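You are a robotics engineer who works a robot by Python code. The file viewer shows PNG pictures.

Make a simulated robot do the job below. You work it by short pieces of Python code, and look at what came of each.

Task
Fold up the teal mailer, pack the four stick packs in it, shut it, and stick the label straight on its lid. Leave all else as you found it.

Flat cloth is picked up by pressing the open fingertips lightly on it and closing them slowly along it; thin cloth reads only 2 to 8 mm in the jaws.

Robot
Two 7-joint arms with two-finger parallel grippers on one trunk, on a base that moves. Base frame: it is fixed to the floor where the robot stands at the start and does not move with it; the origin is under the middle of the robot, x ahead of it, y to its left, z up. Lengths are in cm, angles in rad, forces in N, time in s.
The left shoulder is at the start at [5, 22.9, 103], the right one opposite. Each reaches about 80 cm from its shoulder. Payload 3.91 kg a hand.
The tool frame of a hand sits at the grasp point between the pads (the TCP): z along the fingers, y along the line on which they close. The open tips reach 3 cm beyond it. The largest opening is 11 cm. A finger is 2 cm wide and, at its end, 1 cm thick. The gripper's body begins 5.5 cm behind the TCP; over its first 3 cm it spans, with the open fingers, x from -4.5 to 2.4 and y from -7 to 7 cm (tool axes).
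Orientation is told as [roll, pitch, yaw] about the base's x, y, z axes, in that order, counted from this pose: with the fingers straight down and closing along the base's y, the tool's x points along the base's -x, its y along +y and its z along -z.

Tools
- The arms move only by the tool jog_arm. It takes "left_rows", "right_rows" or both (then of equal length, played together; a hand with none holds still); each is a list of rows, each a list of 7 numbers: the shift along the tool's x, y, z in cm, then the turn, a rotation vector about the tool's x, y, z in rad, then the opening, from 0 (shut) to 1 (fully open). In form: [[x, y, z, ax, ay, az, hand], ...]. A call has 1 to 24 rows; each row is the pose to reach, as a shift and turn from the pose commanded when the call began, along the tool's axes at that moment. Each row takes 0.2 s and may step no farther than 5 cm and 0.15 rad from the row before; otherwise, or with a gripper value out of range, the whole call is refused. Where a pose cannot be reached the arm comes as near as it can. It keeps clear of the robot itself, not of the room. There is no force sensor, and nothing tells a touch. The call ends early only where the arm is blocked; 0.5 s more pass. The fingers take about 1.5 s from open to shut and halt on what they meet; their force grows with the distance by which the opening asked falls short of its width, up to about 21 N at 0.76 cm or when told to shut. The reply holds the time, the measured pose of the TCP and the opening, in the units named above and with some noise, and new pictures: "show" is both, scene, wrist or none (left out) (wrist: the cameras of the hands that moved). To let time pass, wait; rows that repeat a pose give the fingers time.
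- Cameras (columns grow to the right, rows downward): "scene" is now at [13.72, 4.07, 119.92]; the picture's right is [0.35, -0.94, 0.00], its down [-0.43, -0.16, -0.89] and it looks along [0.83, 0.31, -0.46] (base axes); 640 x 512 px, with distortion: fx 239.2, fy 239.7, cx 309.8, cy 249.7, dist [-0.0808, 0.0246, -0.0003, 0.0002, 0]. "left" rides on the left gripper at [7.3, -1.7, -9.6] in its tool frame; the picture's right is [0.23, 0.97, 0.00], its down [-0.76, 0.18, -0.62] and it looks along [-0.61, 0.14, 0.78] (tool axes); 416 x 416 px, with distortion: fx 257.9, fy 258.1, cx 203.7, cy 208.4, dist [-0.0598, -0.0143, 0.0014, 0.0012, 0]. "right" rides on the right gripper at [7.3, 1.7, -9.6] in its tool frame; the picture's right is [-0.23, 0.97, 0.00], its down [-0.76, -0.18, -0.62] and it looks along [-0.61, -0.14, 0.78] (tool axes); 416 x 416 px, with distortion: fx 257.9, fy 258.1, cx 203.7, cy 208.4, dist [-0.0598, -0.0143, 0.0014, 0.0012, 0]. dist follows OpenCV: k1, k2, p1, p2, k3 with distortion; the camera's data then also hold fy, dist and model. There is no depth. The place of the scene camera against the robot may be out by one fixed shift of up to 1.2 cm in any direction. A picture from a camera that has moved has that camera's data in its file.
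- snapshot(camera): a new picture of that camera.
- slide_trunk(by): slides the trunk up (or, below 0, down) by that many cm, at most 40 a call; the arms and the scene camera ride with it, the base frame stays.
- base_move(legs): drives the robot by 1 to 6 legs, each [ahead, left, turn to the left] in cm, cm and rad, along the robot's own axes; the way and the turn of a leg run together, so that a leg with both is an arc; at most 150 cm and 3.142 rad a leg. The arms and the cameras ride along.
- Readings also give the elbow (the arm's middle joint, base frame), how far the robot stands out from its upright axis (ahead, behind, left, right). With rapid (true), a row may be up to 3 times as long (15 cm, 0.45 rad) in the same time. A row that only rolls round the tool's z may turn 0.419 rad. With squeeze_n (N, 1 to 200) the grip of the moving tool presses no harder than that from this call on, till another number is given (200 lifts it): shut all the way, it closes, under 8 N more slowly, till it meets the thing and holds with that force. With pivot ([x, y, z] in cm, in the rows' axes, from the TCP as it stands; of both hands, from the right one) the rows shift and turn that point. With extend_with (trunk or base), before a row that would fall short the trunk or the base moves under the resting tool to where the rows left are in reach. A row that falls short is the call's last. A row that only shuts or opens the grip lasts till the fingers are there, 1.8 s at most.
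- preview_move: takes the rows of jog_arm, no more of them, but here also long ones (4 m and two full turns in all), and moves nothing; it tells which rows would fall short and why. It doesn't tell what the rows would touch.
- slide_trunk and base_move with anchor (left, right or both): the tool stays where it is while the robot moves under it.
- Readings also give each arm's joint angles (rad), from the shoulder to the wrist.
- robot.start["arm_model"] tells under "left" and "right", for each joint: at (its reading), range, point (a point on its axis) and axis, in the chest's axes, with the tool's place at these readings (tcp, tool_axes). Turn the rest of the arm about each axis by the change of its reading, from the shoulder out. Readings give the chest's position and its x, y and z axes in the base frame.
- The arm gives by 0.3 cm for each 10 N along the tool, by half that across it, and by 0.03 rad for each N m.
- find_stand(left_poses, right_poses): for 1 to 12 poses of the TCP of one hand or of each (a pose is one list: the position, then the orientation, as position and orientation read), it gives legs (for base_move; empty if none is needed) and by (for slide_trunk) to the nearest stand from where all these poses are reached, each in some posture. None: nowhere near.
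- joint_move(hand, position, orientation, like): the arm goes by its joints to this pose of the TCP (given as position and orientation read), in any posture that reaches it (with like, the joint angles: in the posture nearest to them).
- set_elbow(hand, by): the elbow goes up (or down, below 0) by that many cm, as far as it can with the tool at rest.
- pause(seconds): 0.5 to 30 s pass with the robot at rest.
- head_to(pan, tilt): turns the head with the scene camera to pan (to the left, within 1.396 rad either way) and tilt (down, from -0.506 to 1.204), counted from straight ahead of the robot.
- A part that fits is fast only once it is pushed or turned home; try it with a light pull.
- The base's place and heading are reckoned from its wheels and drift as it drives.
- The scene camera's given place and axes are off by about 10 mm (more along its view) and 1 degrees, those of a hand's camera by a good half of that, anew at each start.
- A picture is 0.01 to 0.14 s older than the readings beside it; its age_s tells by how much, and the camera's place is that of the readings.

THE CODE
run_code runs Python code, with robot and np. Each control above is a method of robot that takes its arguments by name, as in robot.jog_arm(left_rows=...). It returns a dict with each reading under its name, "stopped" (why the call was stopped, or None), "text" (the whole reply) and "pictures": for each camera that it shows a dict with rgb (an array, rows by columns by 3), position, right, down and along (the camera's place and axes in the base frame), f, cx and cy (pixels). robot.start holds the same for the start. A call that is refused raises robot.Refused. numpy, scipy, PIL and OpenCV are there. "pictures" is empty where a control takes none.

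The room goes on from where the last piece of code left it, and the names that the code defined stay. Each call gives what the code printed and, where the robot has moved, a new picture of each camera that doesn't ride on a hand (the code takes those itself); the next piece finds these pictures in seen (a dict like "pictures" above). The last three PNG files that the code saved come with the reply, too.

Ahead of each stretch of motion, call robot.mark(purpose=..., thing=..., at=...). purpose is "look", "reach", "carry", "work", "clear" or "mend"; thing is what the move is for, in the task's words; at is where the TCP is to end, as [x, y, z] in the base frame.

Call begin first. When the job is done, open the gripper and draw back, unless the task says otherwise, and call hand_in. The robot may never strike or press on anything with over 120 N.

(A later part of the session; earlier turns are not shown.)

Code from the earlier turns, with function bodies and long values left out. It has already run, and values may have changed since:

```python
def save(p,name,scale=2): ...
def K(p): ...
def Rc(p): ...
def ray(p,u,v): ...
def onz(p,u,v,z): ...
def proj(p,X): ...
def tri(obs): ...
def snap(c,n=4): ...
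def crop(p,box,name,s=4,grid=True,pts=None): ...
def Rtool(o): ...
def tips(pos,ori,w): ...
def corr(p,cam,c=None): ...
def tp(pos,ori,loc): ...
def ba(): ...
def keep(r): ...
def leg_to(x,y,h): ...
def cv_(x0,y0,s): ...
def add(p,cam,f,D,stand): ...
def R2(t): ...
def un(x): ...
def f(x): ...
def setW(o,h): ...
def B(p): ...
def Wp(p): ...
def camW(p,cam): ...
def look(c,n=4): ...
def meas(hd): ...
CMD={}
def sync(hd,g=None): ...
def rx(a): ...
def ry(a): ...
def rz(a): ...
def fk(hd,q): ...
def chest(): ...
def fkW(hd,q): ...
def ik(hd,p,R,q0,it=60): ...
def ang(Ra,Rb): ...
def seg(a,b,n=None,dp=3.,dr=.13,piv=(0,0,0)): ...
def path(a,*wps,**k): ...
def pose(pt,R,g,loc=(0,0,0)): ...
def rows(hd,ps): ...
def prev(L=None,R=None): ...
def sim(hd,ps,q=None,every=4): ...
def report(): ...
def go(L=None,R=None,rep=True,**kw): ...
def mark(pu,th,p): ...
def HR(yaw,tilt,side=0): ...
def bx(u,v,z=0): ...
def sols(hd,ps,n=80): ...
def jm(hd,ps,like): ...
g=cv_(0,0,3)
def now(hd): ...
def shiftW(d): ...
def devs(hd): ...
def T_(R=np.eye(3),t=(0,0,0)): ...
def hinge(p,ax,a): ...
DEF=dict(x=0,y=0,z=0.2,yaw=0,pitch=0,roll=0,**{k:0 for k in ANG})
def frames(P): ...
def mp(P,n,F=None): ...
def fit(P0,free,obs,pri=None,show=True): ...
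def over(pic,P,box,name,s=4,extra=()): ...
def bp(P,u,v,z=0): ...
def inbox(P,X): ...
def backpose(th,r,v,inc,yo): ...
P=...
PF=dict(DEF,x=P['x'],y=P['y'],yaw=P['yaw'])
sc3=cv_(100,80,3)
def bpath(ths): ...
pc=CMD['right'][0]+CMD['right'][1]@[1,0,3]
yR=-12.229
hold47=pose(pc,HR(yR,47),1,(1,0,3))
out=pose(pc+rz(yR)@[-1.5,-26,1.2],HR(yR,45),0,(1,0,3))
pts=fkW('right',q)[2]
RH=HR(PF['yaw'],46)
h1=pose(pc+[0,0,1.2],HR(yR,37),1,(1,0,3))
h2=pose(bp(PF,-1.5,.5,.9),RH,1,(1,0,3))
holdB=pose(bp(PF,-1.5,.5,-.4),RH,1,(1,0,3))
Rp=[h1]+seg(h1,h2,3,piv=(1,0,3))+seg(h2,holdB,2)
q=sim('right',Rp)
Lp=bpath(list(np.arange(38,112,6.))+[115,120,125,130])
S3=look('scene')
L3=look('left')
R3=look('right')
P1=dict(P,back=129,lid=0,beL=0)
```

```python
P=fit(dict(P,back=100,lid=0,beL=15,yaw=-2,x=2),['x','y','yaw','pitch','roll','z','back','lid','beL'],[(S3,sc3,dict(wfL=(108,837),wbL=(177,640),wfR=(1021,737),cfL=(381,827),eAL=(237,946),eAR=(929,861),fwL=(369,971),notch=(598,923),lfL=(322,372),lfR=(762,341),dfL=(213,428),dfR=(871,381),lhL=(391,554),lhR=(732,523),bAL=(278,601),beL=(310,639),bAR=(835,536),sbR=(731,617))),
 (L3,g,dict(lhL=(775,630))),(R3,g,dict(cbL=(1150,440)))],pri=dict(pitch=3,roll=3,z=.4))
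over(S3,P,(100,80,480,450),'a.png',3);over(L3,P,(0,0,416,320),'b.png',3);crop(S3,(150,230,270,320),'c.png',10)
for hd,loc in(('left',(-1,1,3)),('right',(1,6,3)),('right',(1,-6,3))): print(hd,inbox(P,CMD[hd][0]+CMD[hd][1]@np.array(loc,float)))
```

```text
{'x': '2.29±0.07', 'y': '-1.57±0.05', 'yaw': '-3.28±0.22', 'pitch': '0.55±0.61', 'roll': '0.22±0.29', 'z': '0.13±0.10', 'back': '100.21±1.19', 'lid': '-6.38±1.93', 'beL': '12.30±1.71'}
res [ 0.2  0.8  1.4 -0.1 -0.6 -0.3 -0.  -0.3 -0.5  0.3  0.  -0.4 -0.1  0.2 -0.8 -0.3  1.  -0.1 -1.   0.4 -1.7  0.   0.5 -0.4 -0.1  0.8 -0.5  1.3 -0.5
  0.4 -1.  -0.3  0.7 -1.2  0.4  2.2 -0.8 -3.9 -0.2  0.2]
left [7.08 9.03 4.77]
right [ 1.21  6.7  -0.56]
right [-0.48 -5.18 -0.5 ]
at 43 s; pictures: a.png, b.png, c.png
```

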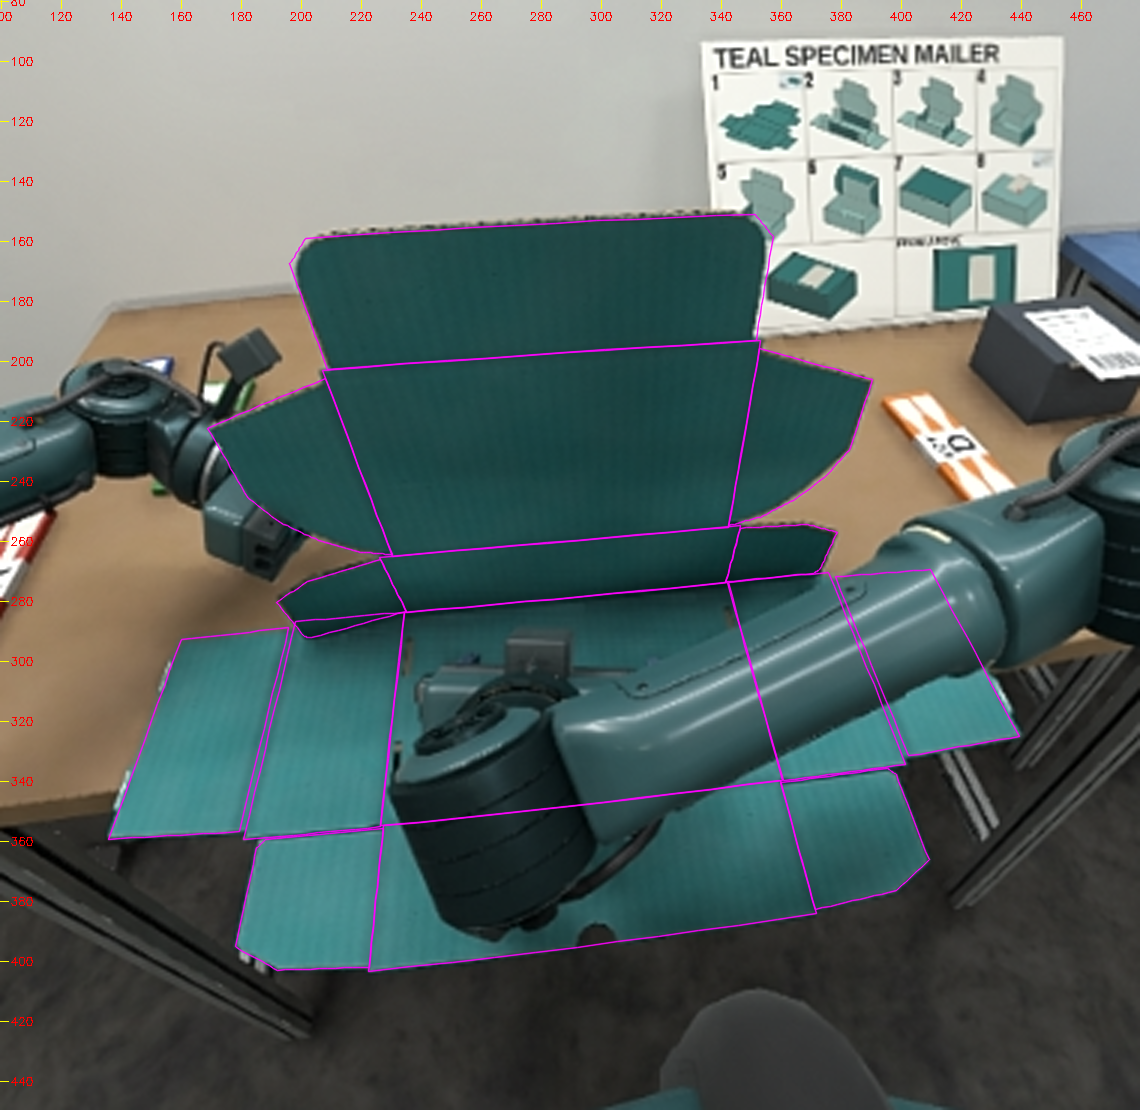

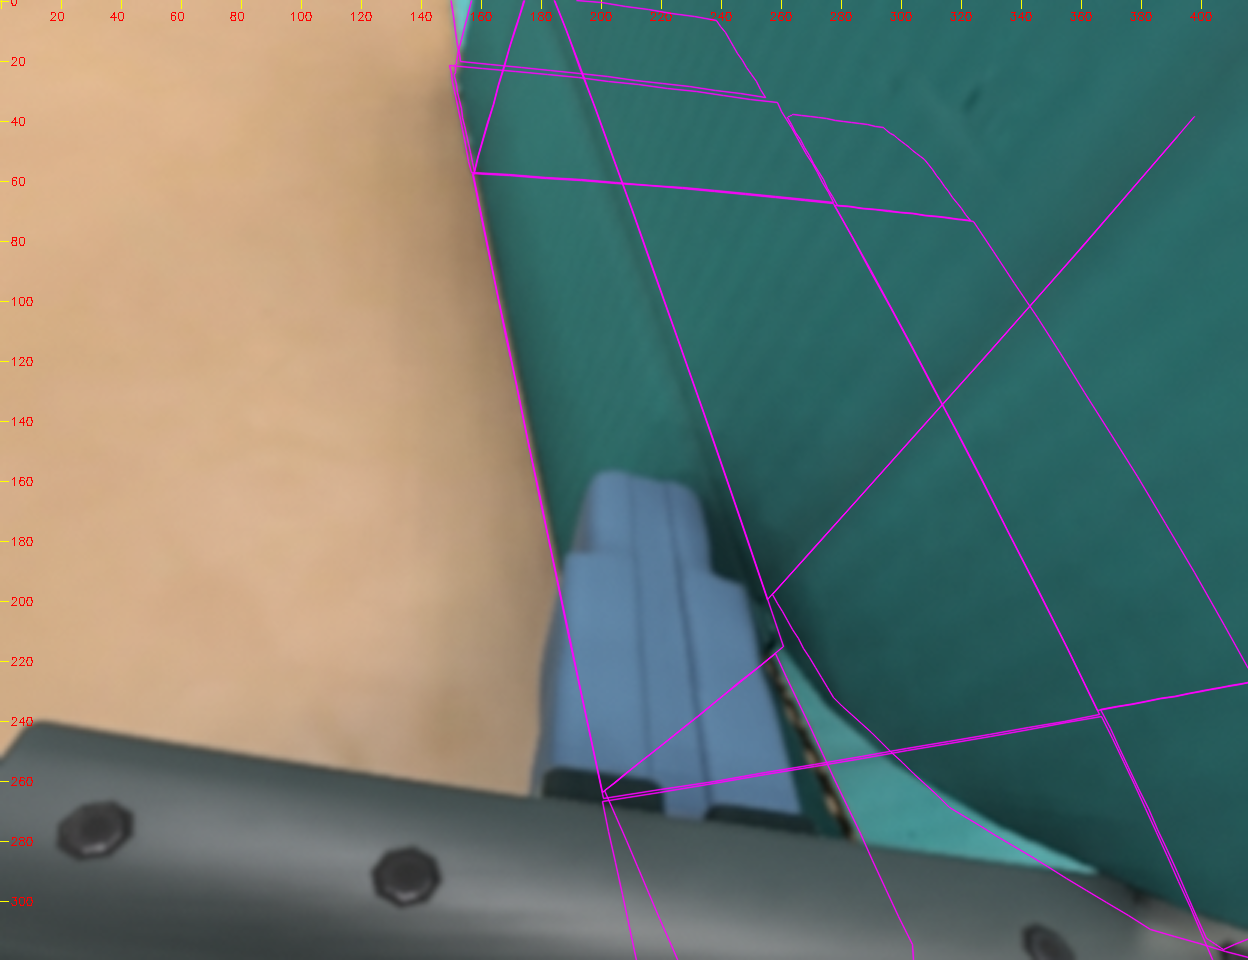

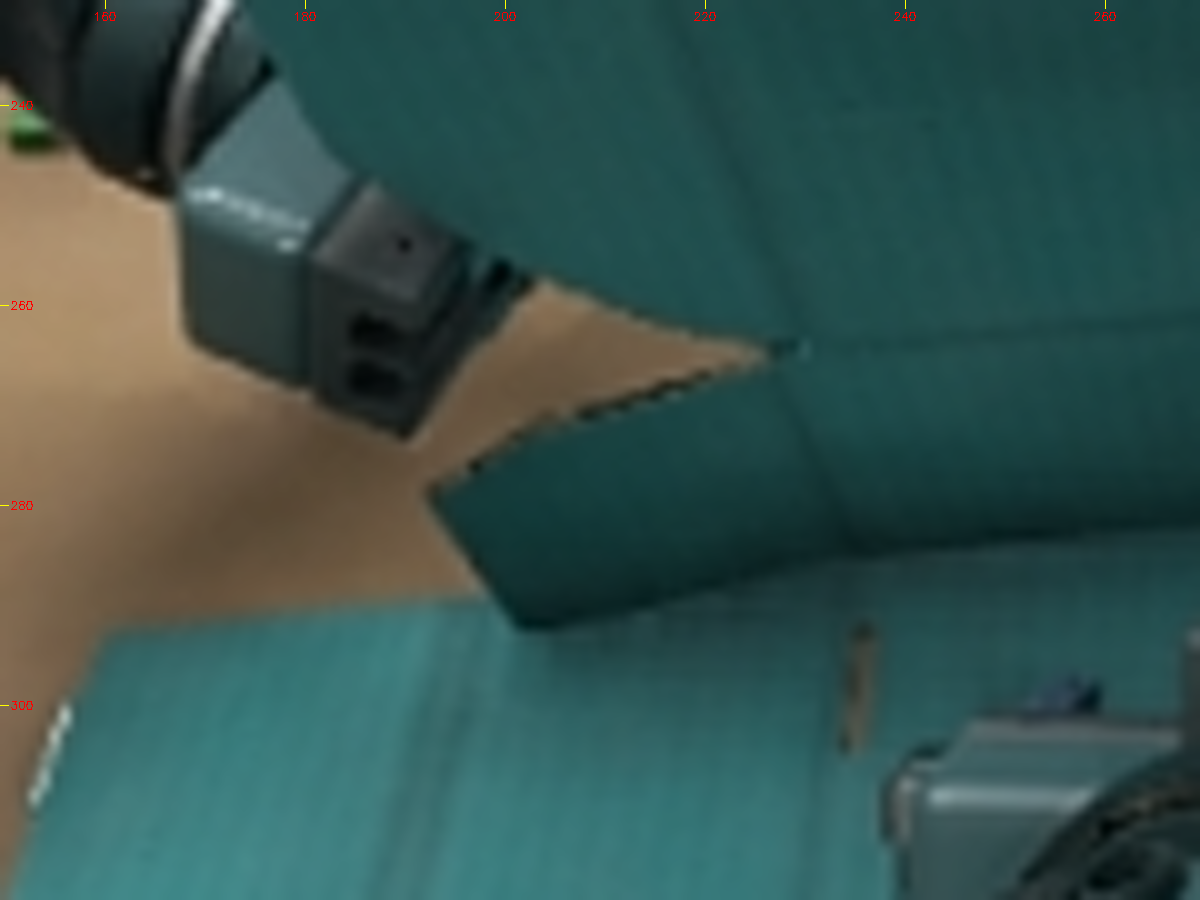

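```python
PF=dict(DEF,x=P['x'],y=P['y'],yaw=P['yaw'])
def tippose(u,v,z,inc,yo,g=0,side=1,roll=0,loc=(0,0,3)):
    R=HR(side*(90+yo)+PF['yaw'],-(90-inc))@rz(roll)
    return pose(bp(PF,u,side*v,z),R,g,loc)
print(inbox(PF,CMD['left'][0]+CMD['left'][1]@[0,0,3]),np.degrees(np.arctan2(*CMD['left'][1][[0,1],2]*[1,-1])))
w=[tippose(9.0,9.5,5.9,20,-16),tippose(10.2,10.6,5.6,15,-14),tippose(12,11.2,5.0,13,-10),tippose(13.6,11.2,4.0,15,-6),tippose(14.8,11.5,2.8,20,-3)]
Lp=path(CMD['left'],*w,dp=.9,piv=(0,0,3))
w2=[tippose(14.8,21.5,3.2,20,0),tippose(12,25,7,15,0)]
Lp+=path(w[-1],*w2,dp=2.5)
prev(L=Lp)
mark('clear','teal mailer back wall',Lp[-1][0]);go(L=Lp);devs('right');devs('left')
S3=look('scene');L3=look('left');R3=look('right')
P1=dict(P,back=40,lid=-1,beL=13,pitch=0,roll=0,z=.2)
over(S3,P1,(100,80,480,450),'a.png',3);over(L3,P1,(0,0,416,320),'b.png',3);over(R3,P1,(0,0,416,320),'c.png',3)
```

```text
[7.87 8.34 5.72] -20.382988653075518
every row is in reach
left tcp [15.67 25.37  8.11] dev [-0.2  -0.23  0.33] rot [ 0.11 -0.08 -0.15] w 0.0 q [1.058, 1.127, -1.335, 1.148, -0.326, 1.395, -1.836] elb [-12.  47.  22.]
right tcp [ 1.32 -0.5   3.  ] dev [0.04 0.04 0.6 ] rot [-0.04 -0.41 -0.32] w 10.98 q [1.278, 0.031, -1.792, 1.95, -2.669, 1.815, -1.185] elb [ -7. -27.  20.]
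clock 47.5 chest [-37.88   0.06  29.13]
right dev read [0.04 0.04 0.6 ] cam [-0.11  0.    0.59] fk [-0.22  0.06  0.67]
left dev read [-0.2  -0.23  0.33] cam [-0.14 -0.15  0.22] fk [-0.27 -0.25  0.46]
at 47 s; pictures: scene, a.png, b.png, c.png
```

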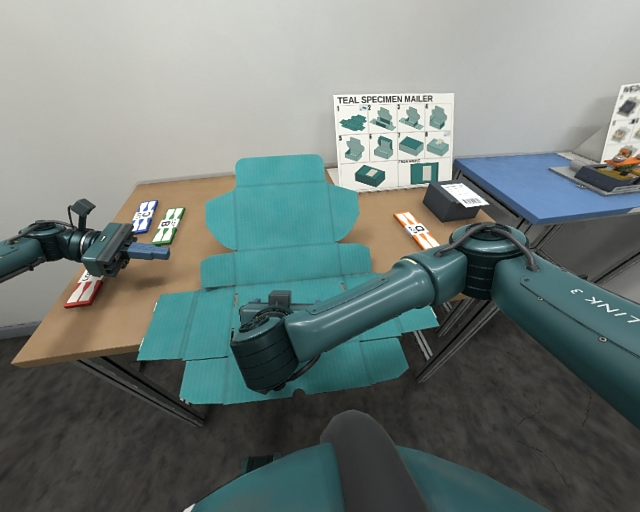

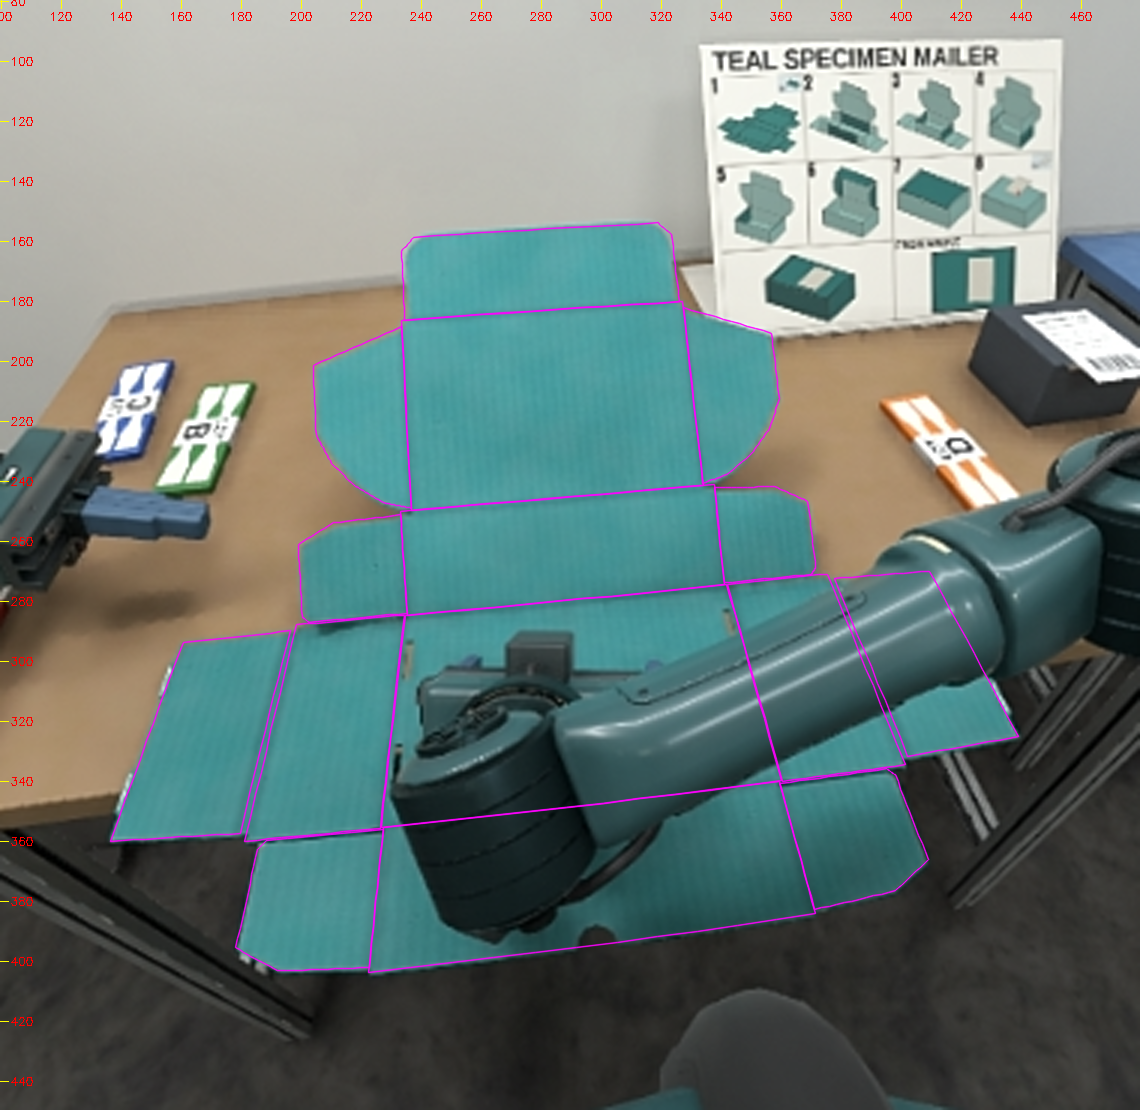

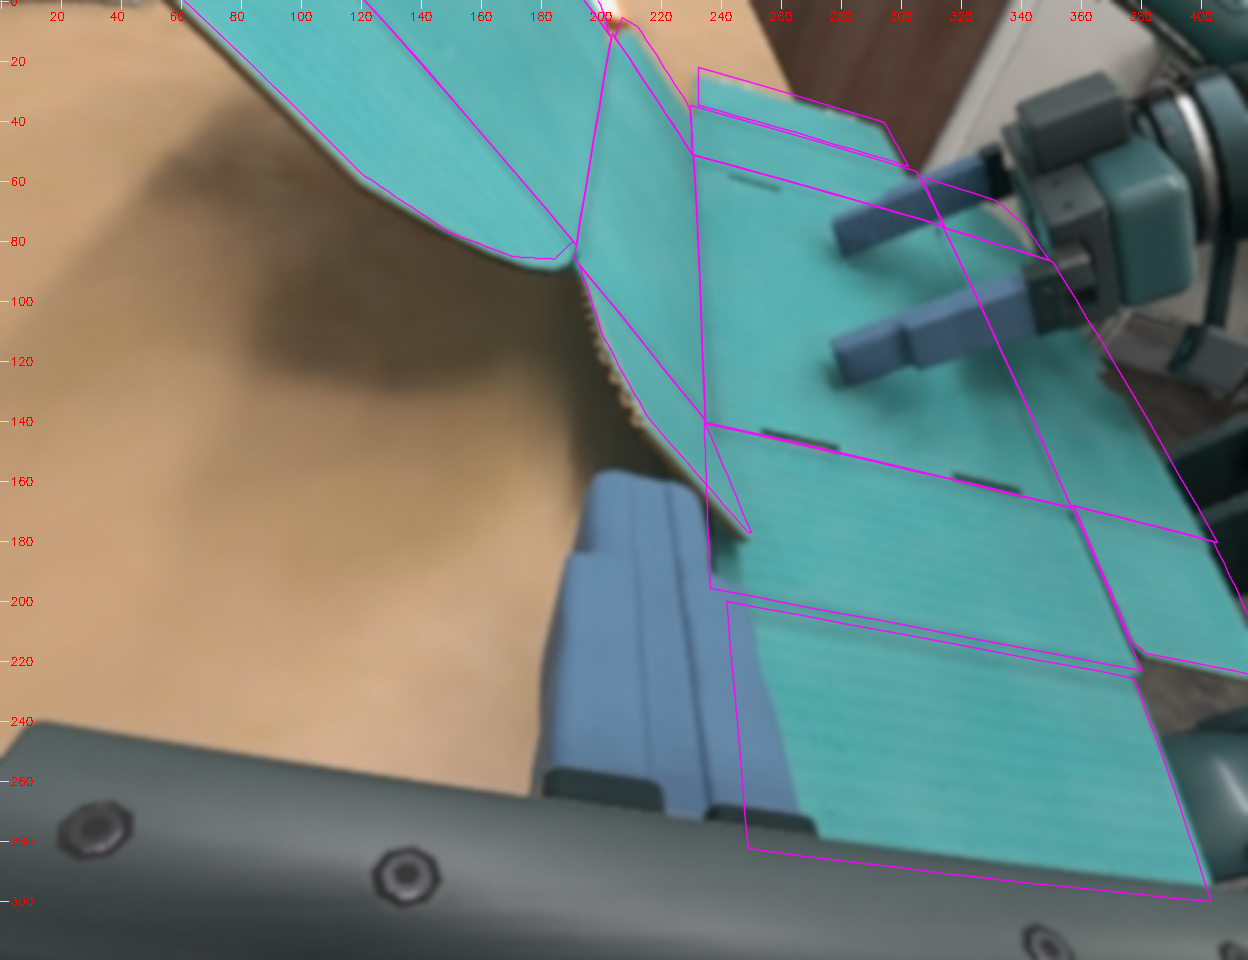

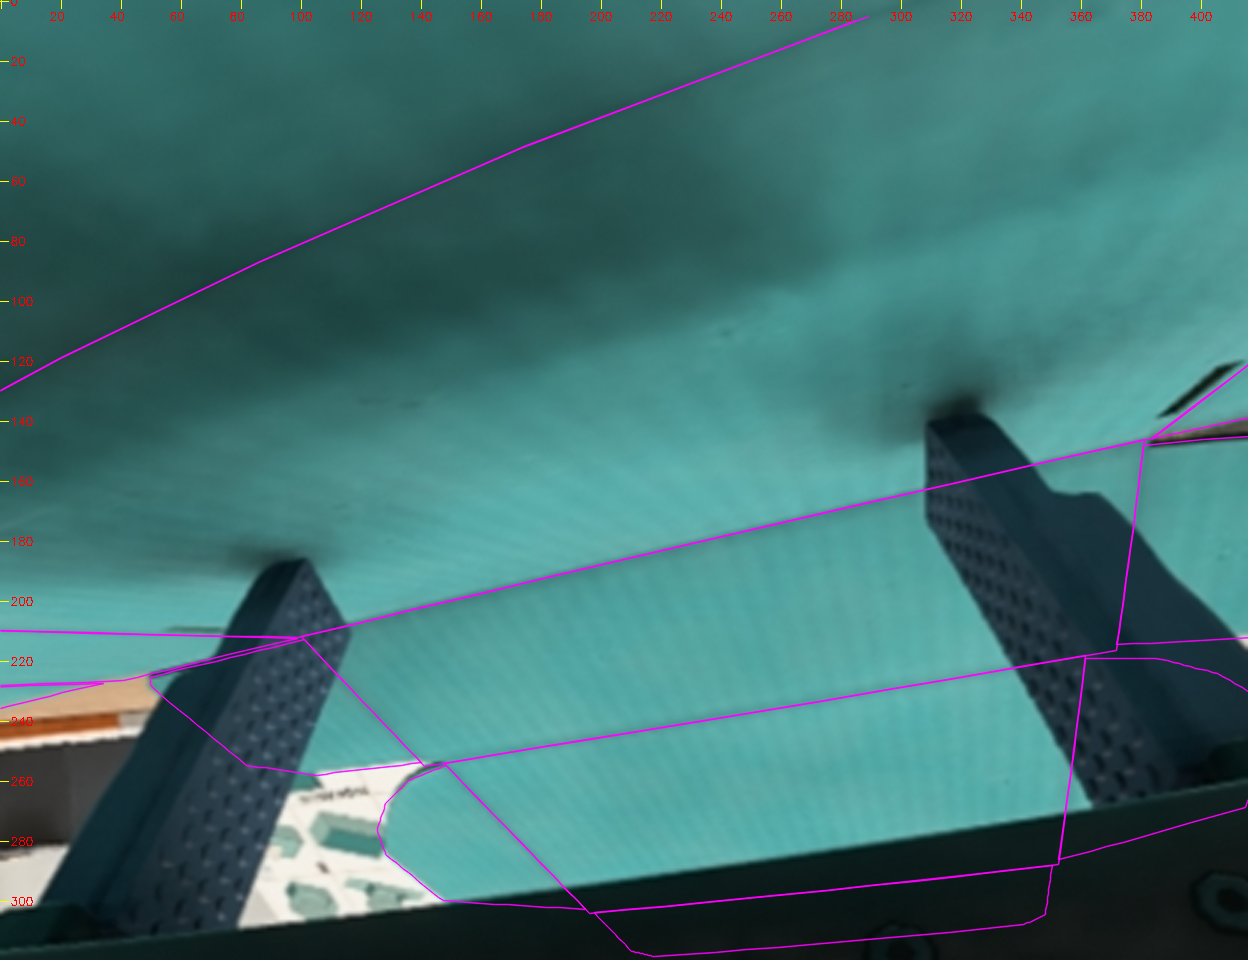

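```python
P=P1
def frontpose(th,r,v,inc,yo):
    t=np.radians(th);R=HR(90+PF['yaw']+yo,-(90-inc))
    loc=(np.interp(th,[80,100],[1,-1]),-1,3)
    return pose(bp(PF,-7.8-r*np.cos(t)-.15*np.sin(t),v,.15+r*np.sin(t)-.15*np.cos(t)),R,0,loc)
def fpath(ths): return [frontpose(th,np.interp(th,[0,80,100],[6.2,6.9,6.0]),np.interp(th,[110,140],[10.7,10.]),np.interp(th,[0,45,65,90,110,150],[-5,-3,4,8,15,30]),np.interp(th,[110,160],[15,6])) for th in ths]
RV=HR(PF['yaw'],0)
h1=pose(CMD['right'][0]+[0,0,1.4],CMD['right'][1],1);h2=pose(bp(PF,3.5,3,1.2),RV,1,(0,0,3));holdF=pose(bp(PF,3.5,3,-.9),RV,1,(0,0,3))
Rp=[h1]+seg(h1,h2,7,piv=(1,0,3))+seg(h2,holdF,3)
f0=fpath([-8])[0]
w=[tippose(-2,25,7,12,8),tippose(-14.5,24,5,5,15),tippose(-15,22,-1.5,-5,15)]
Lp=path(CMD['left'],*w,dp=3.2)+seg(w[-1],f0,5)
prev(L=Lp,R=Rp);q=sim('left',Lp);sim('left',fpath(np.arange(0,171,10)),q)
```

```text
every row is in reach
0 err 0.000 [ 0.99  1.23 -1.33  1.29 -0.28  1.31 -1.87] elb [-14.  48.  23.] wr [14. 44. 12.]
4 err 0.000 [ 0.78  1.61 -1.39  1.79 -0.03  1.07 -2.15] elb [-24.  52.  29.] wr [-0. 45. 12.]
8 err 0.000 [ 0.65  1.78 -1.65  2.03  0.24  1.05 -2.64] elb [-27.  53.  33.] wr [-12.  45.   8.]
12 err 0.000 [ 0.2   1.47 -1.46  1.81  0.39  1.24 -2.98] elb [-23.  52.  24.] wr [-16.  43.  -3.]
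16 err 0.000 [-0.09  1.31 -1.09  1.97  0.32  0.91 -2.98] elb [-25.  51.  19.] wr [-16.  33.  -4.]
17 err 0.000 [-0.09  1.25 -1.08  1.99  0.3   0.84 -2.98] elb [-25.  50.  18.] wr [-16.  31.  -4.]
0 err 0.000 [-0.12  1.27 -1.05  2.02  0.31  0.83 -2.98] elb [-25.  51.  18.] wr [-16.  31.  -3.]
4 err 0.000 [-0.11  1.4  -0.99  2.18  0.39  0.75 -2.97] elb [-24.  52.  22.] wr [-15.  31.   2.]
8 err 0.000 [ 0.1   1.53 -1.01  2.3   0.39  0.53 -2.77] elb [-23.  52.  26.] wr [-12.  31.   8.]
12 err 0.000 [ 0.37  1.49 -0.99  2.3  -0.37  0.34 -1.82] elb [-22.  52.  26.] wr [-7. 29. 13.]
16 err 0.000 [ 0.66  1.33 -1.12  2.16 -1.01  0.56 -1.18] elb [-18.  50.  23.] wr [-1. 27. 14.]
17 err 0.000 [ 0.64  1.31 -1.13  2.13 -1.01  0.55 -1.21] elb [-18.  50.  22.] wr [-1. 27. 13.]
at 47 s; pictures: scene
```

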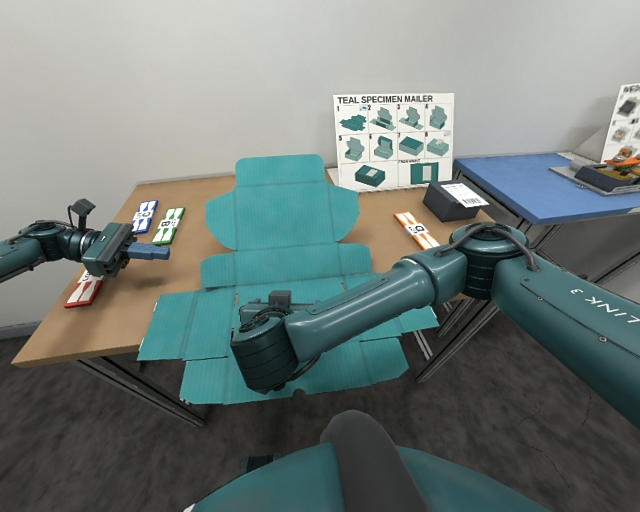

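```python
prev(L=Lp+fpath(np.arange(0,171,10)))
mark('reach','teal mailer front wall',Lp[-1][0]);ok=go(L=Lp,R=Rp);devs('right');devs('left')
S3=look('scene');L3=look('left');R3=look('right')
over(S3,P,(100,80,480,450),'a.png',3);over(L3,P,(0,0,416,320),'b.png',3);over(R3,P,(0,0,416,320),'c.png',3)
```

```text
every row is in reach
left tcp [-12.79  12.45  -2.  ] dev [-0.23 -0.09  0.12] rot [ 0.28 -0.07 -0.24] w 0.0 q [-0.045, 1.272, -1.14, 2.009, 0.328, 0.834, -3.011] elb [-24.  50.  18.]
right tcp [5.98 1.05 3.18] dev [ 0.02 -0.18  1.08] rot [ 0.11 -0.12 -0.1 ] w 10.98 q [1.36, 0.003, -1.531, 1.389, -1.787, 1.571, -1.861] elb [ -6. -26.  22.]
clock 52.0 chest [-37.74   0.1   29.03]
right dev read [ 0.02 -0.18  1.08] cam [-0.18 -0.16  1.08] fk [0.01 0.03 1.15]
left dev read [-0.23 -0.09  0.12] cam [-0.02  0.04  0.02] fk [-0.08  0.06  0.2 ]
at 52 s; pictures: scene, a.png, b.png, c.png
```

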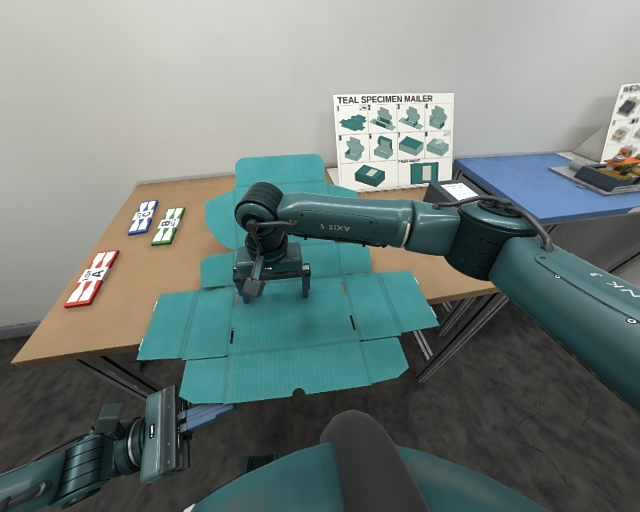

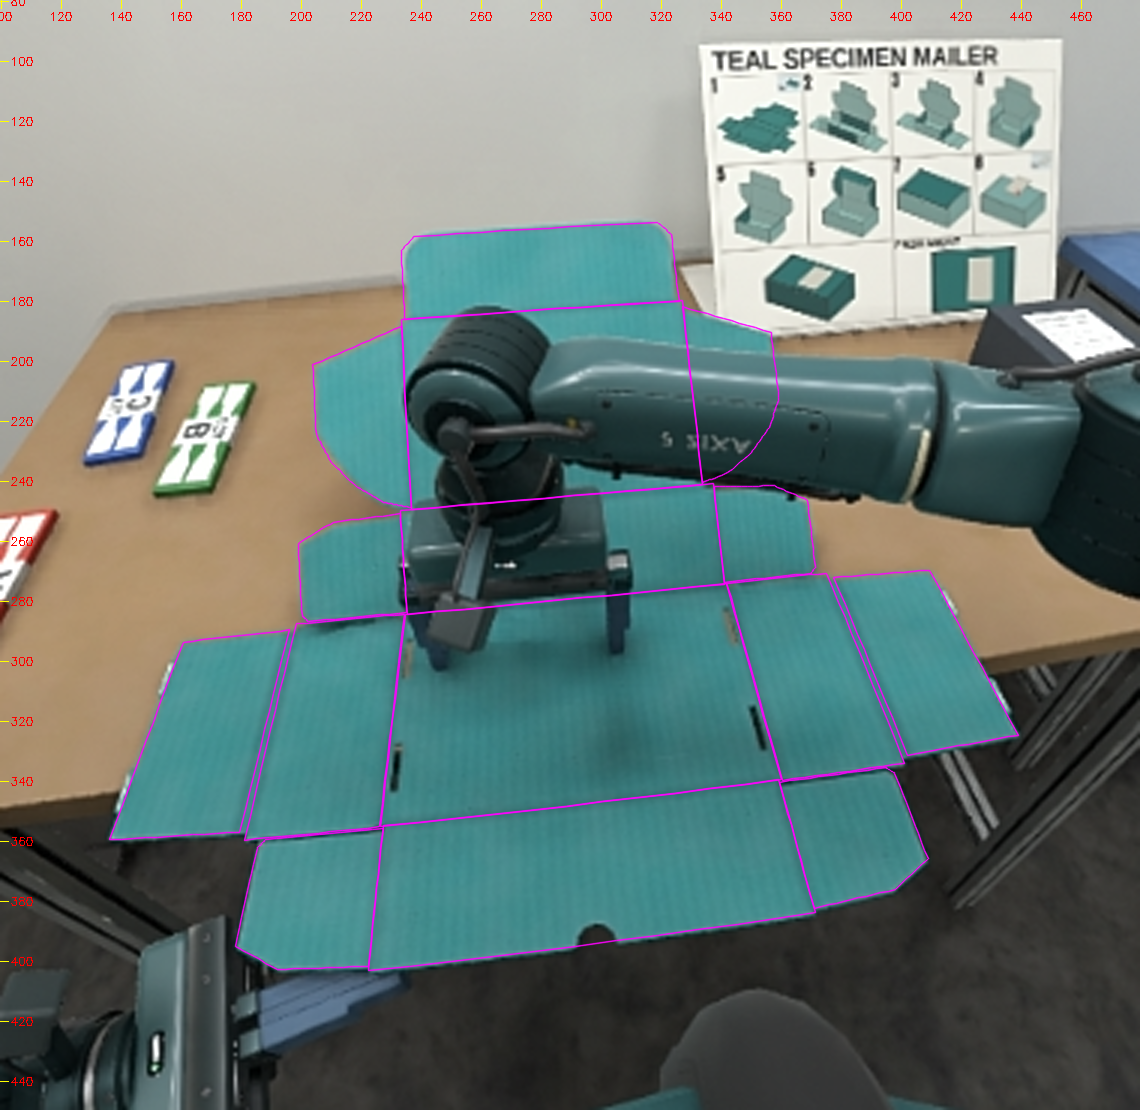

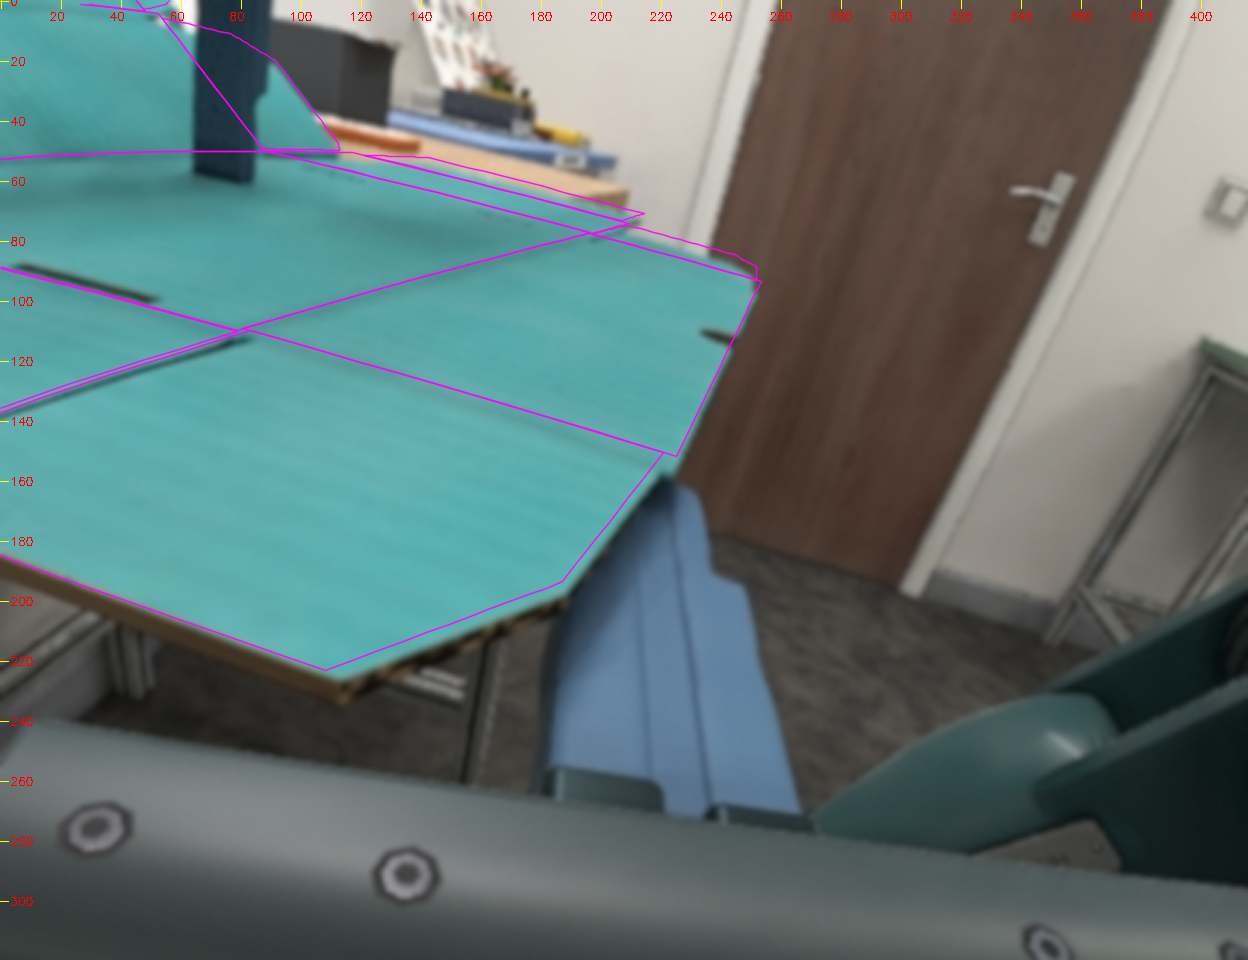

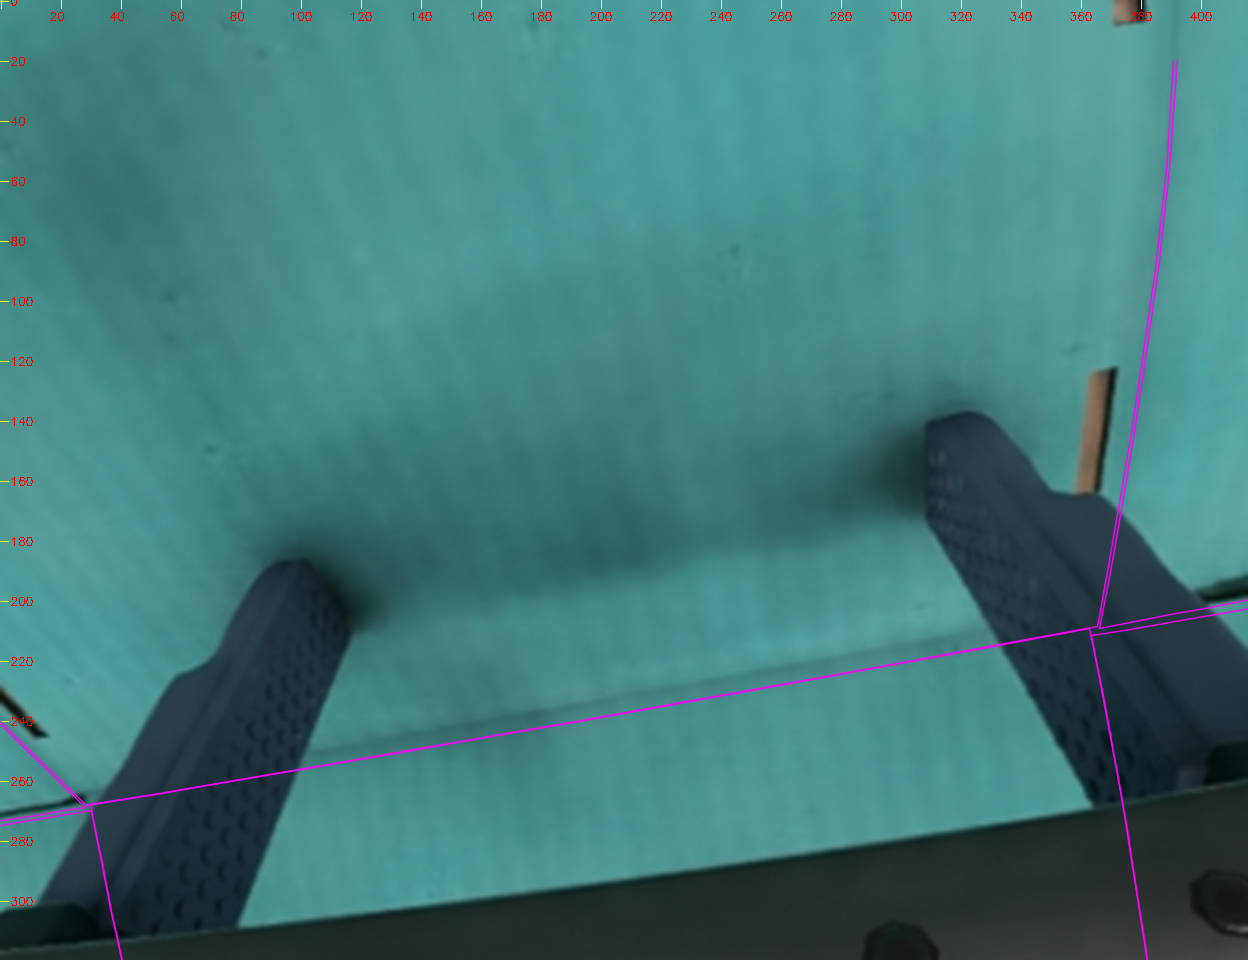

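```python
Lp=fpath(list(np.arange(0,100,7.))+[104,110,115])
mark('work','teal mailer front wall',Lp[-1][0]);ok=go(L=Lp);devs('right');devs('left')
S3=look('scene');L3=look('left');R3=look('right')
P1=dict(P,front=114)
over(S3,P1,(100,80,480,450),'a.png',3);over(L3,P1,(0,0,416,320),'b.png',3);over(R3,P1,(0,0,416,320),'c.png',3)
```

```text
left tcp [-4.21 11.65  7.9 ] dev [-0.26 -0.    0.42] rot [-0.1  -0.32 -0.65] w 0.0 q [0.26, 1.527, -0.908, 2.325, -0.188, 0.347, -2.014] elb [-23.  52.  27.]
right tcp [6.03 1.06 3.18] dev [ 0.07 -0.16  1.08] rot [-0.01 -0.23 -0.32] w 10.98 q [1.36, 0.003, -1.531, 1.389, -1.789, 1.569, -1.859] elb [ -6. -26.  23.]
clock 55.9 chest [-37.75   0.15  29.04]
right dev read [ 0.07 -0.16  1.08] cam [-0.05 -0.04  0.99] fk [0.05 0.09 1.16]
left dev read [-0.26 -0.    0.42] cam [-0.21  0.12  0.3 ] fk [-0.25  0.06  0.41]
at 56 s; pictures: scene, a.png, b.png, c.png
```

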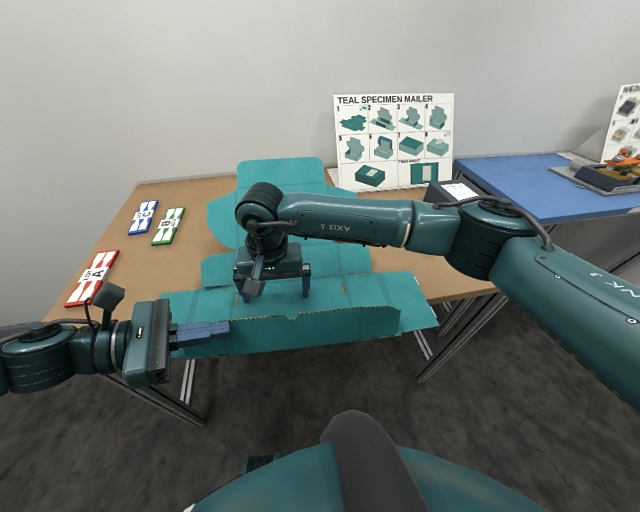

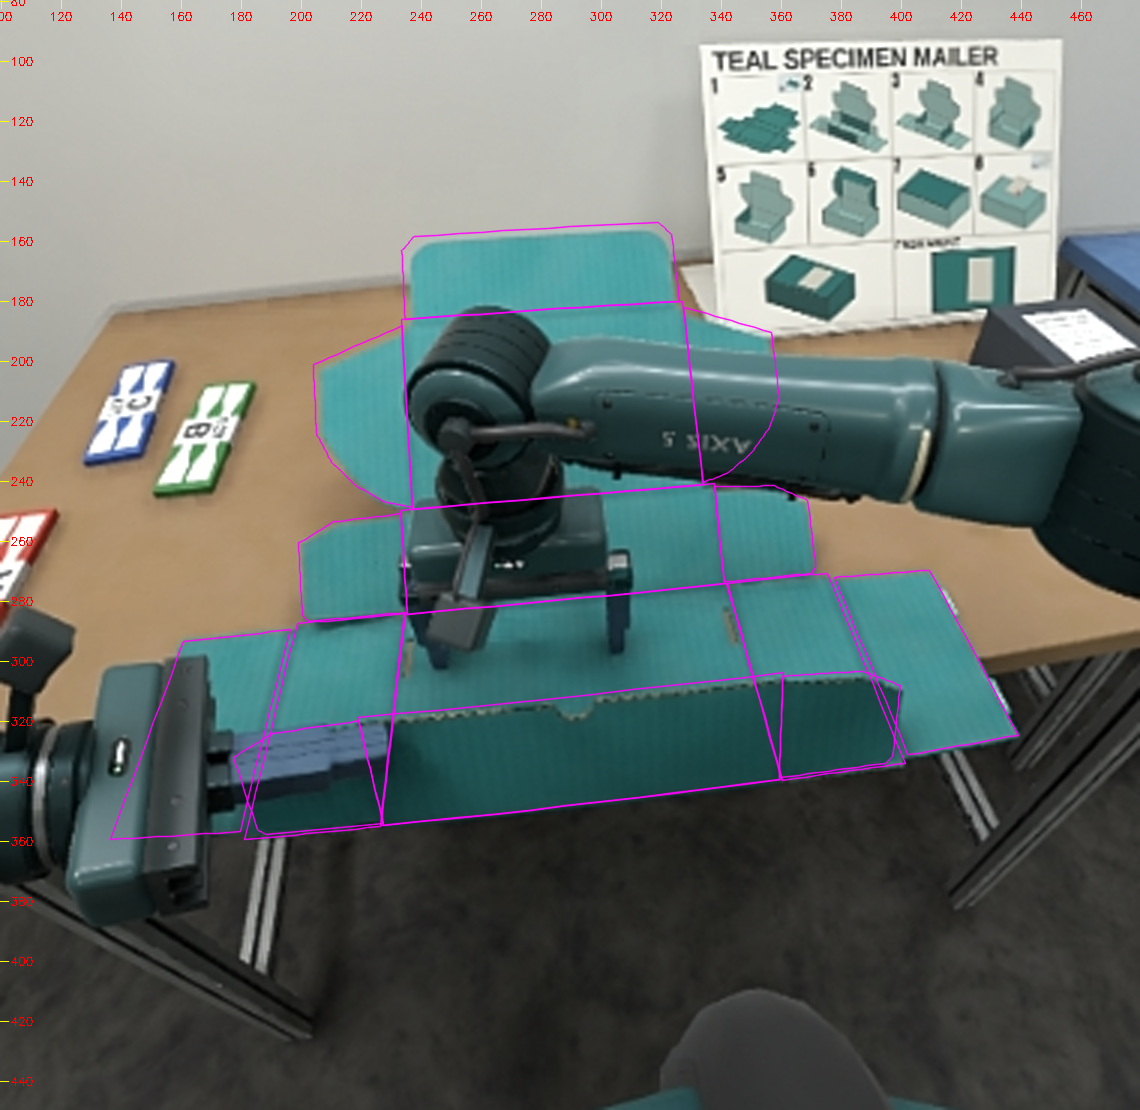

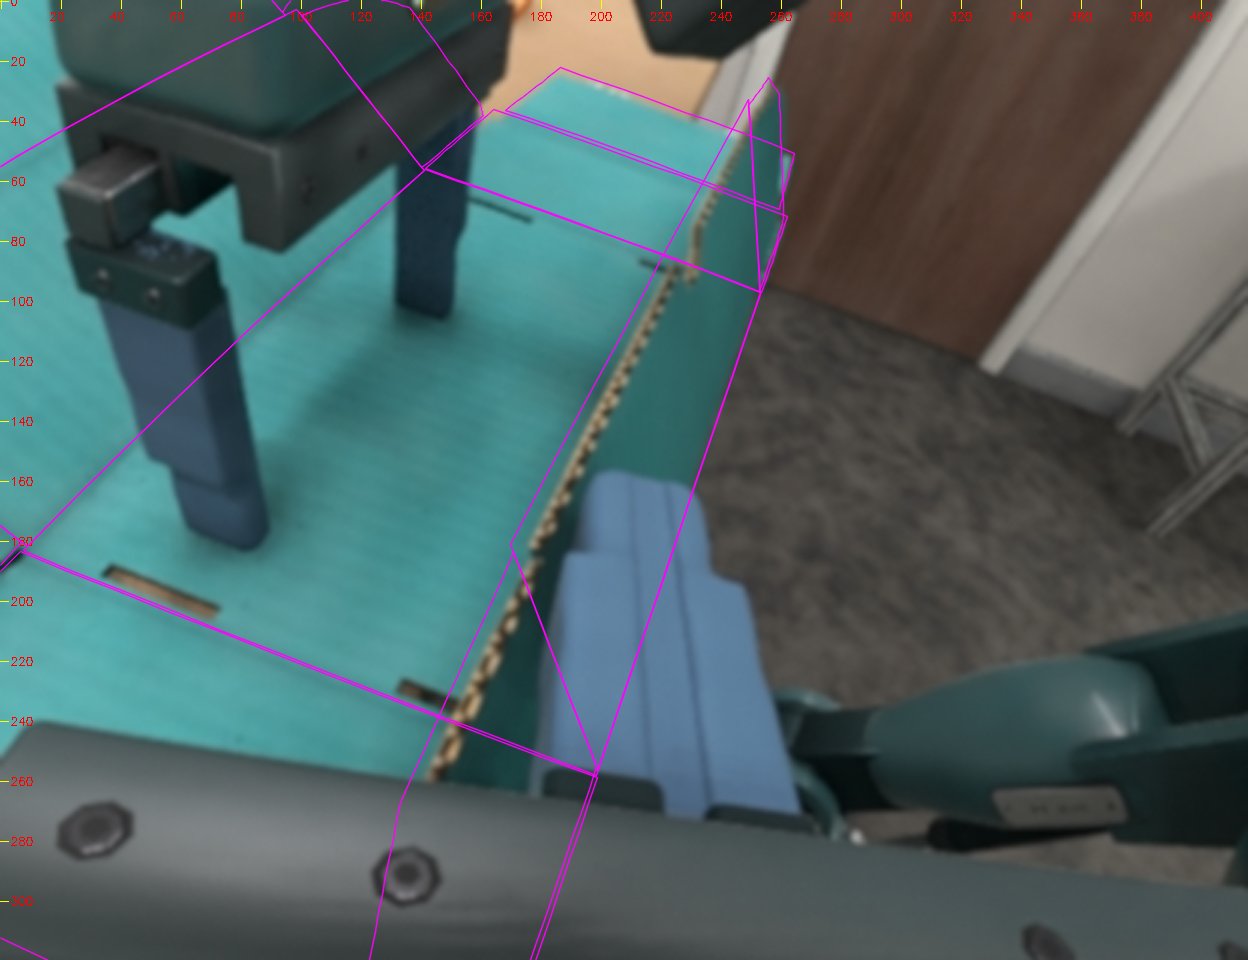

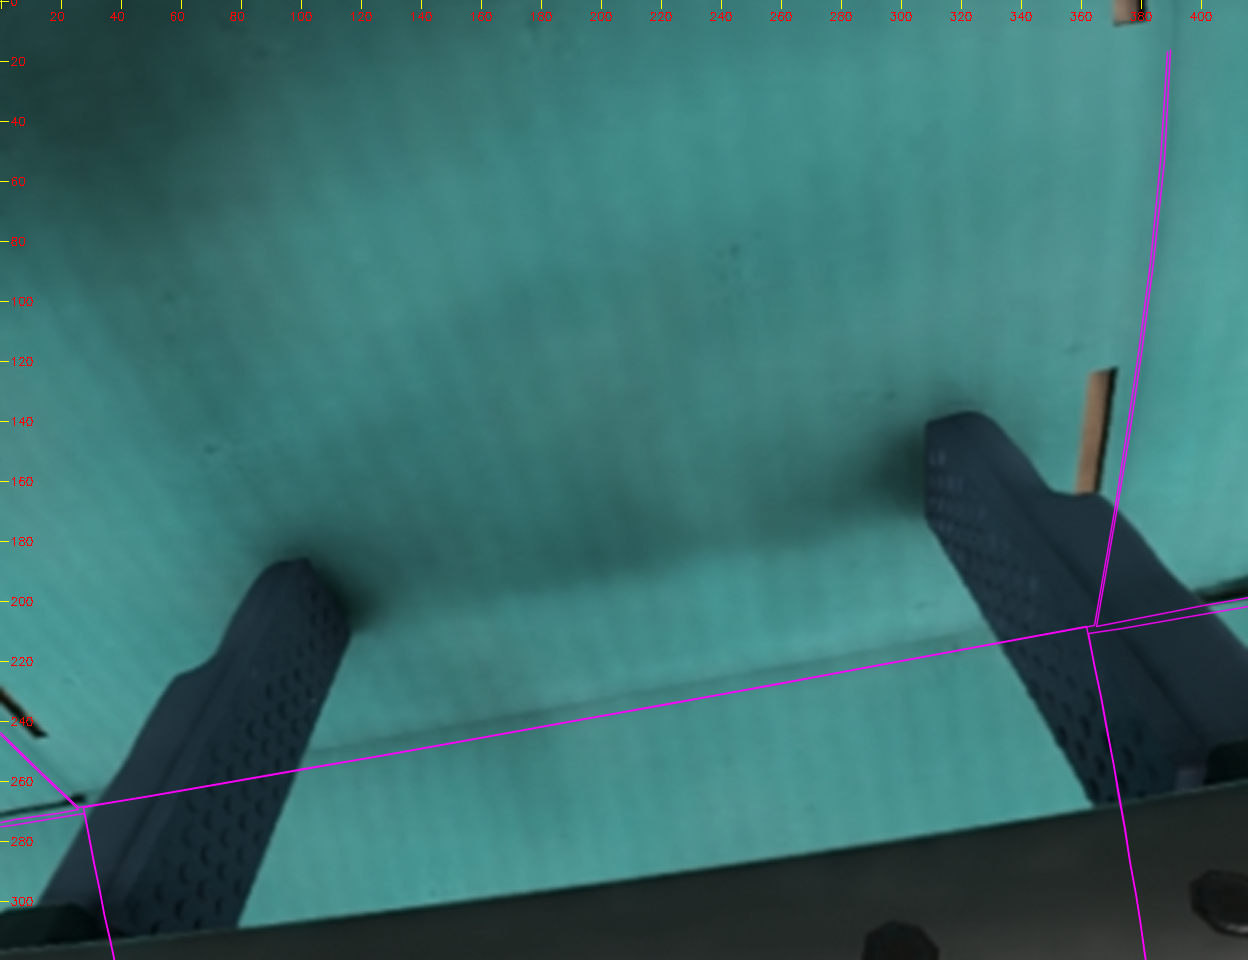

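```python
Lp=fpath([121,127,133,139,145])
mark('work','teal mailer front wall',Lp[-1][0]);ok=go(L=Lp);devs('right');devs('left')
S3=look('scene');L3=look('left')
P1=dict(P,front=142,back=37)
over(S3,P1,(100,80,480,450),'a.png',3);over(L3,P1,(0,0,416,320),'b.png',3)
```

```text
left tcp [-1.42 10.71  6.5 ] dev [-0.12  0.06  0.49] rot [-0.06 -0.06 -0.49] w 0.0 q [0.579, 1.395, -1.038, 2.243, -0.988, 0.496, -1.161] elb [-19.  51.  23.]
right tcp [6.02 1.06 3.18] dev [ 0.06 -0.17  1.08] rot [-0.02 -0.34 -0.32] w 10.98 q [1.36, 0.005, -1.531, 1.389, -1.789, 1.569, -1.859] elb [ -6. -26.  23.]
clock 57.4 chest [-37.84   0.15  28.91]
right dev read [ 0.06 -0.17  1.08] cam [-0.05 -0.05  1.  ] fk [ 0.01 -0.01  1.04]
left dev read [-0.12  0.06  0.49] cam [-0.08 -0.05  0.36] fk [-0.13  0.12  0.46]
at 58 s; pictures: scene, a.png, b.png
```

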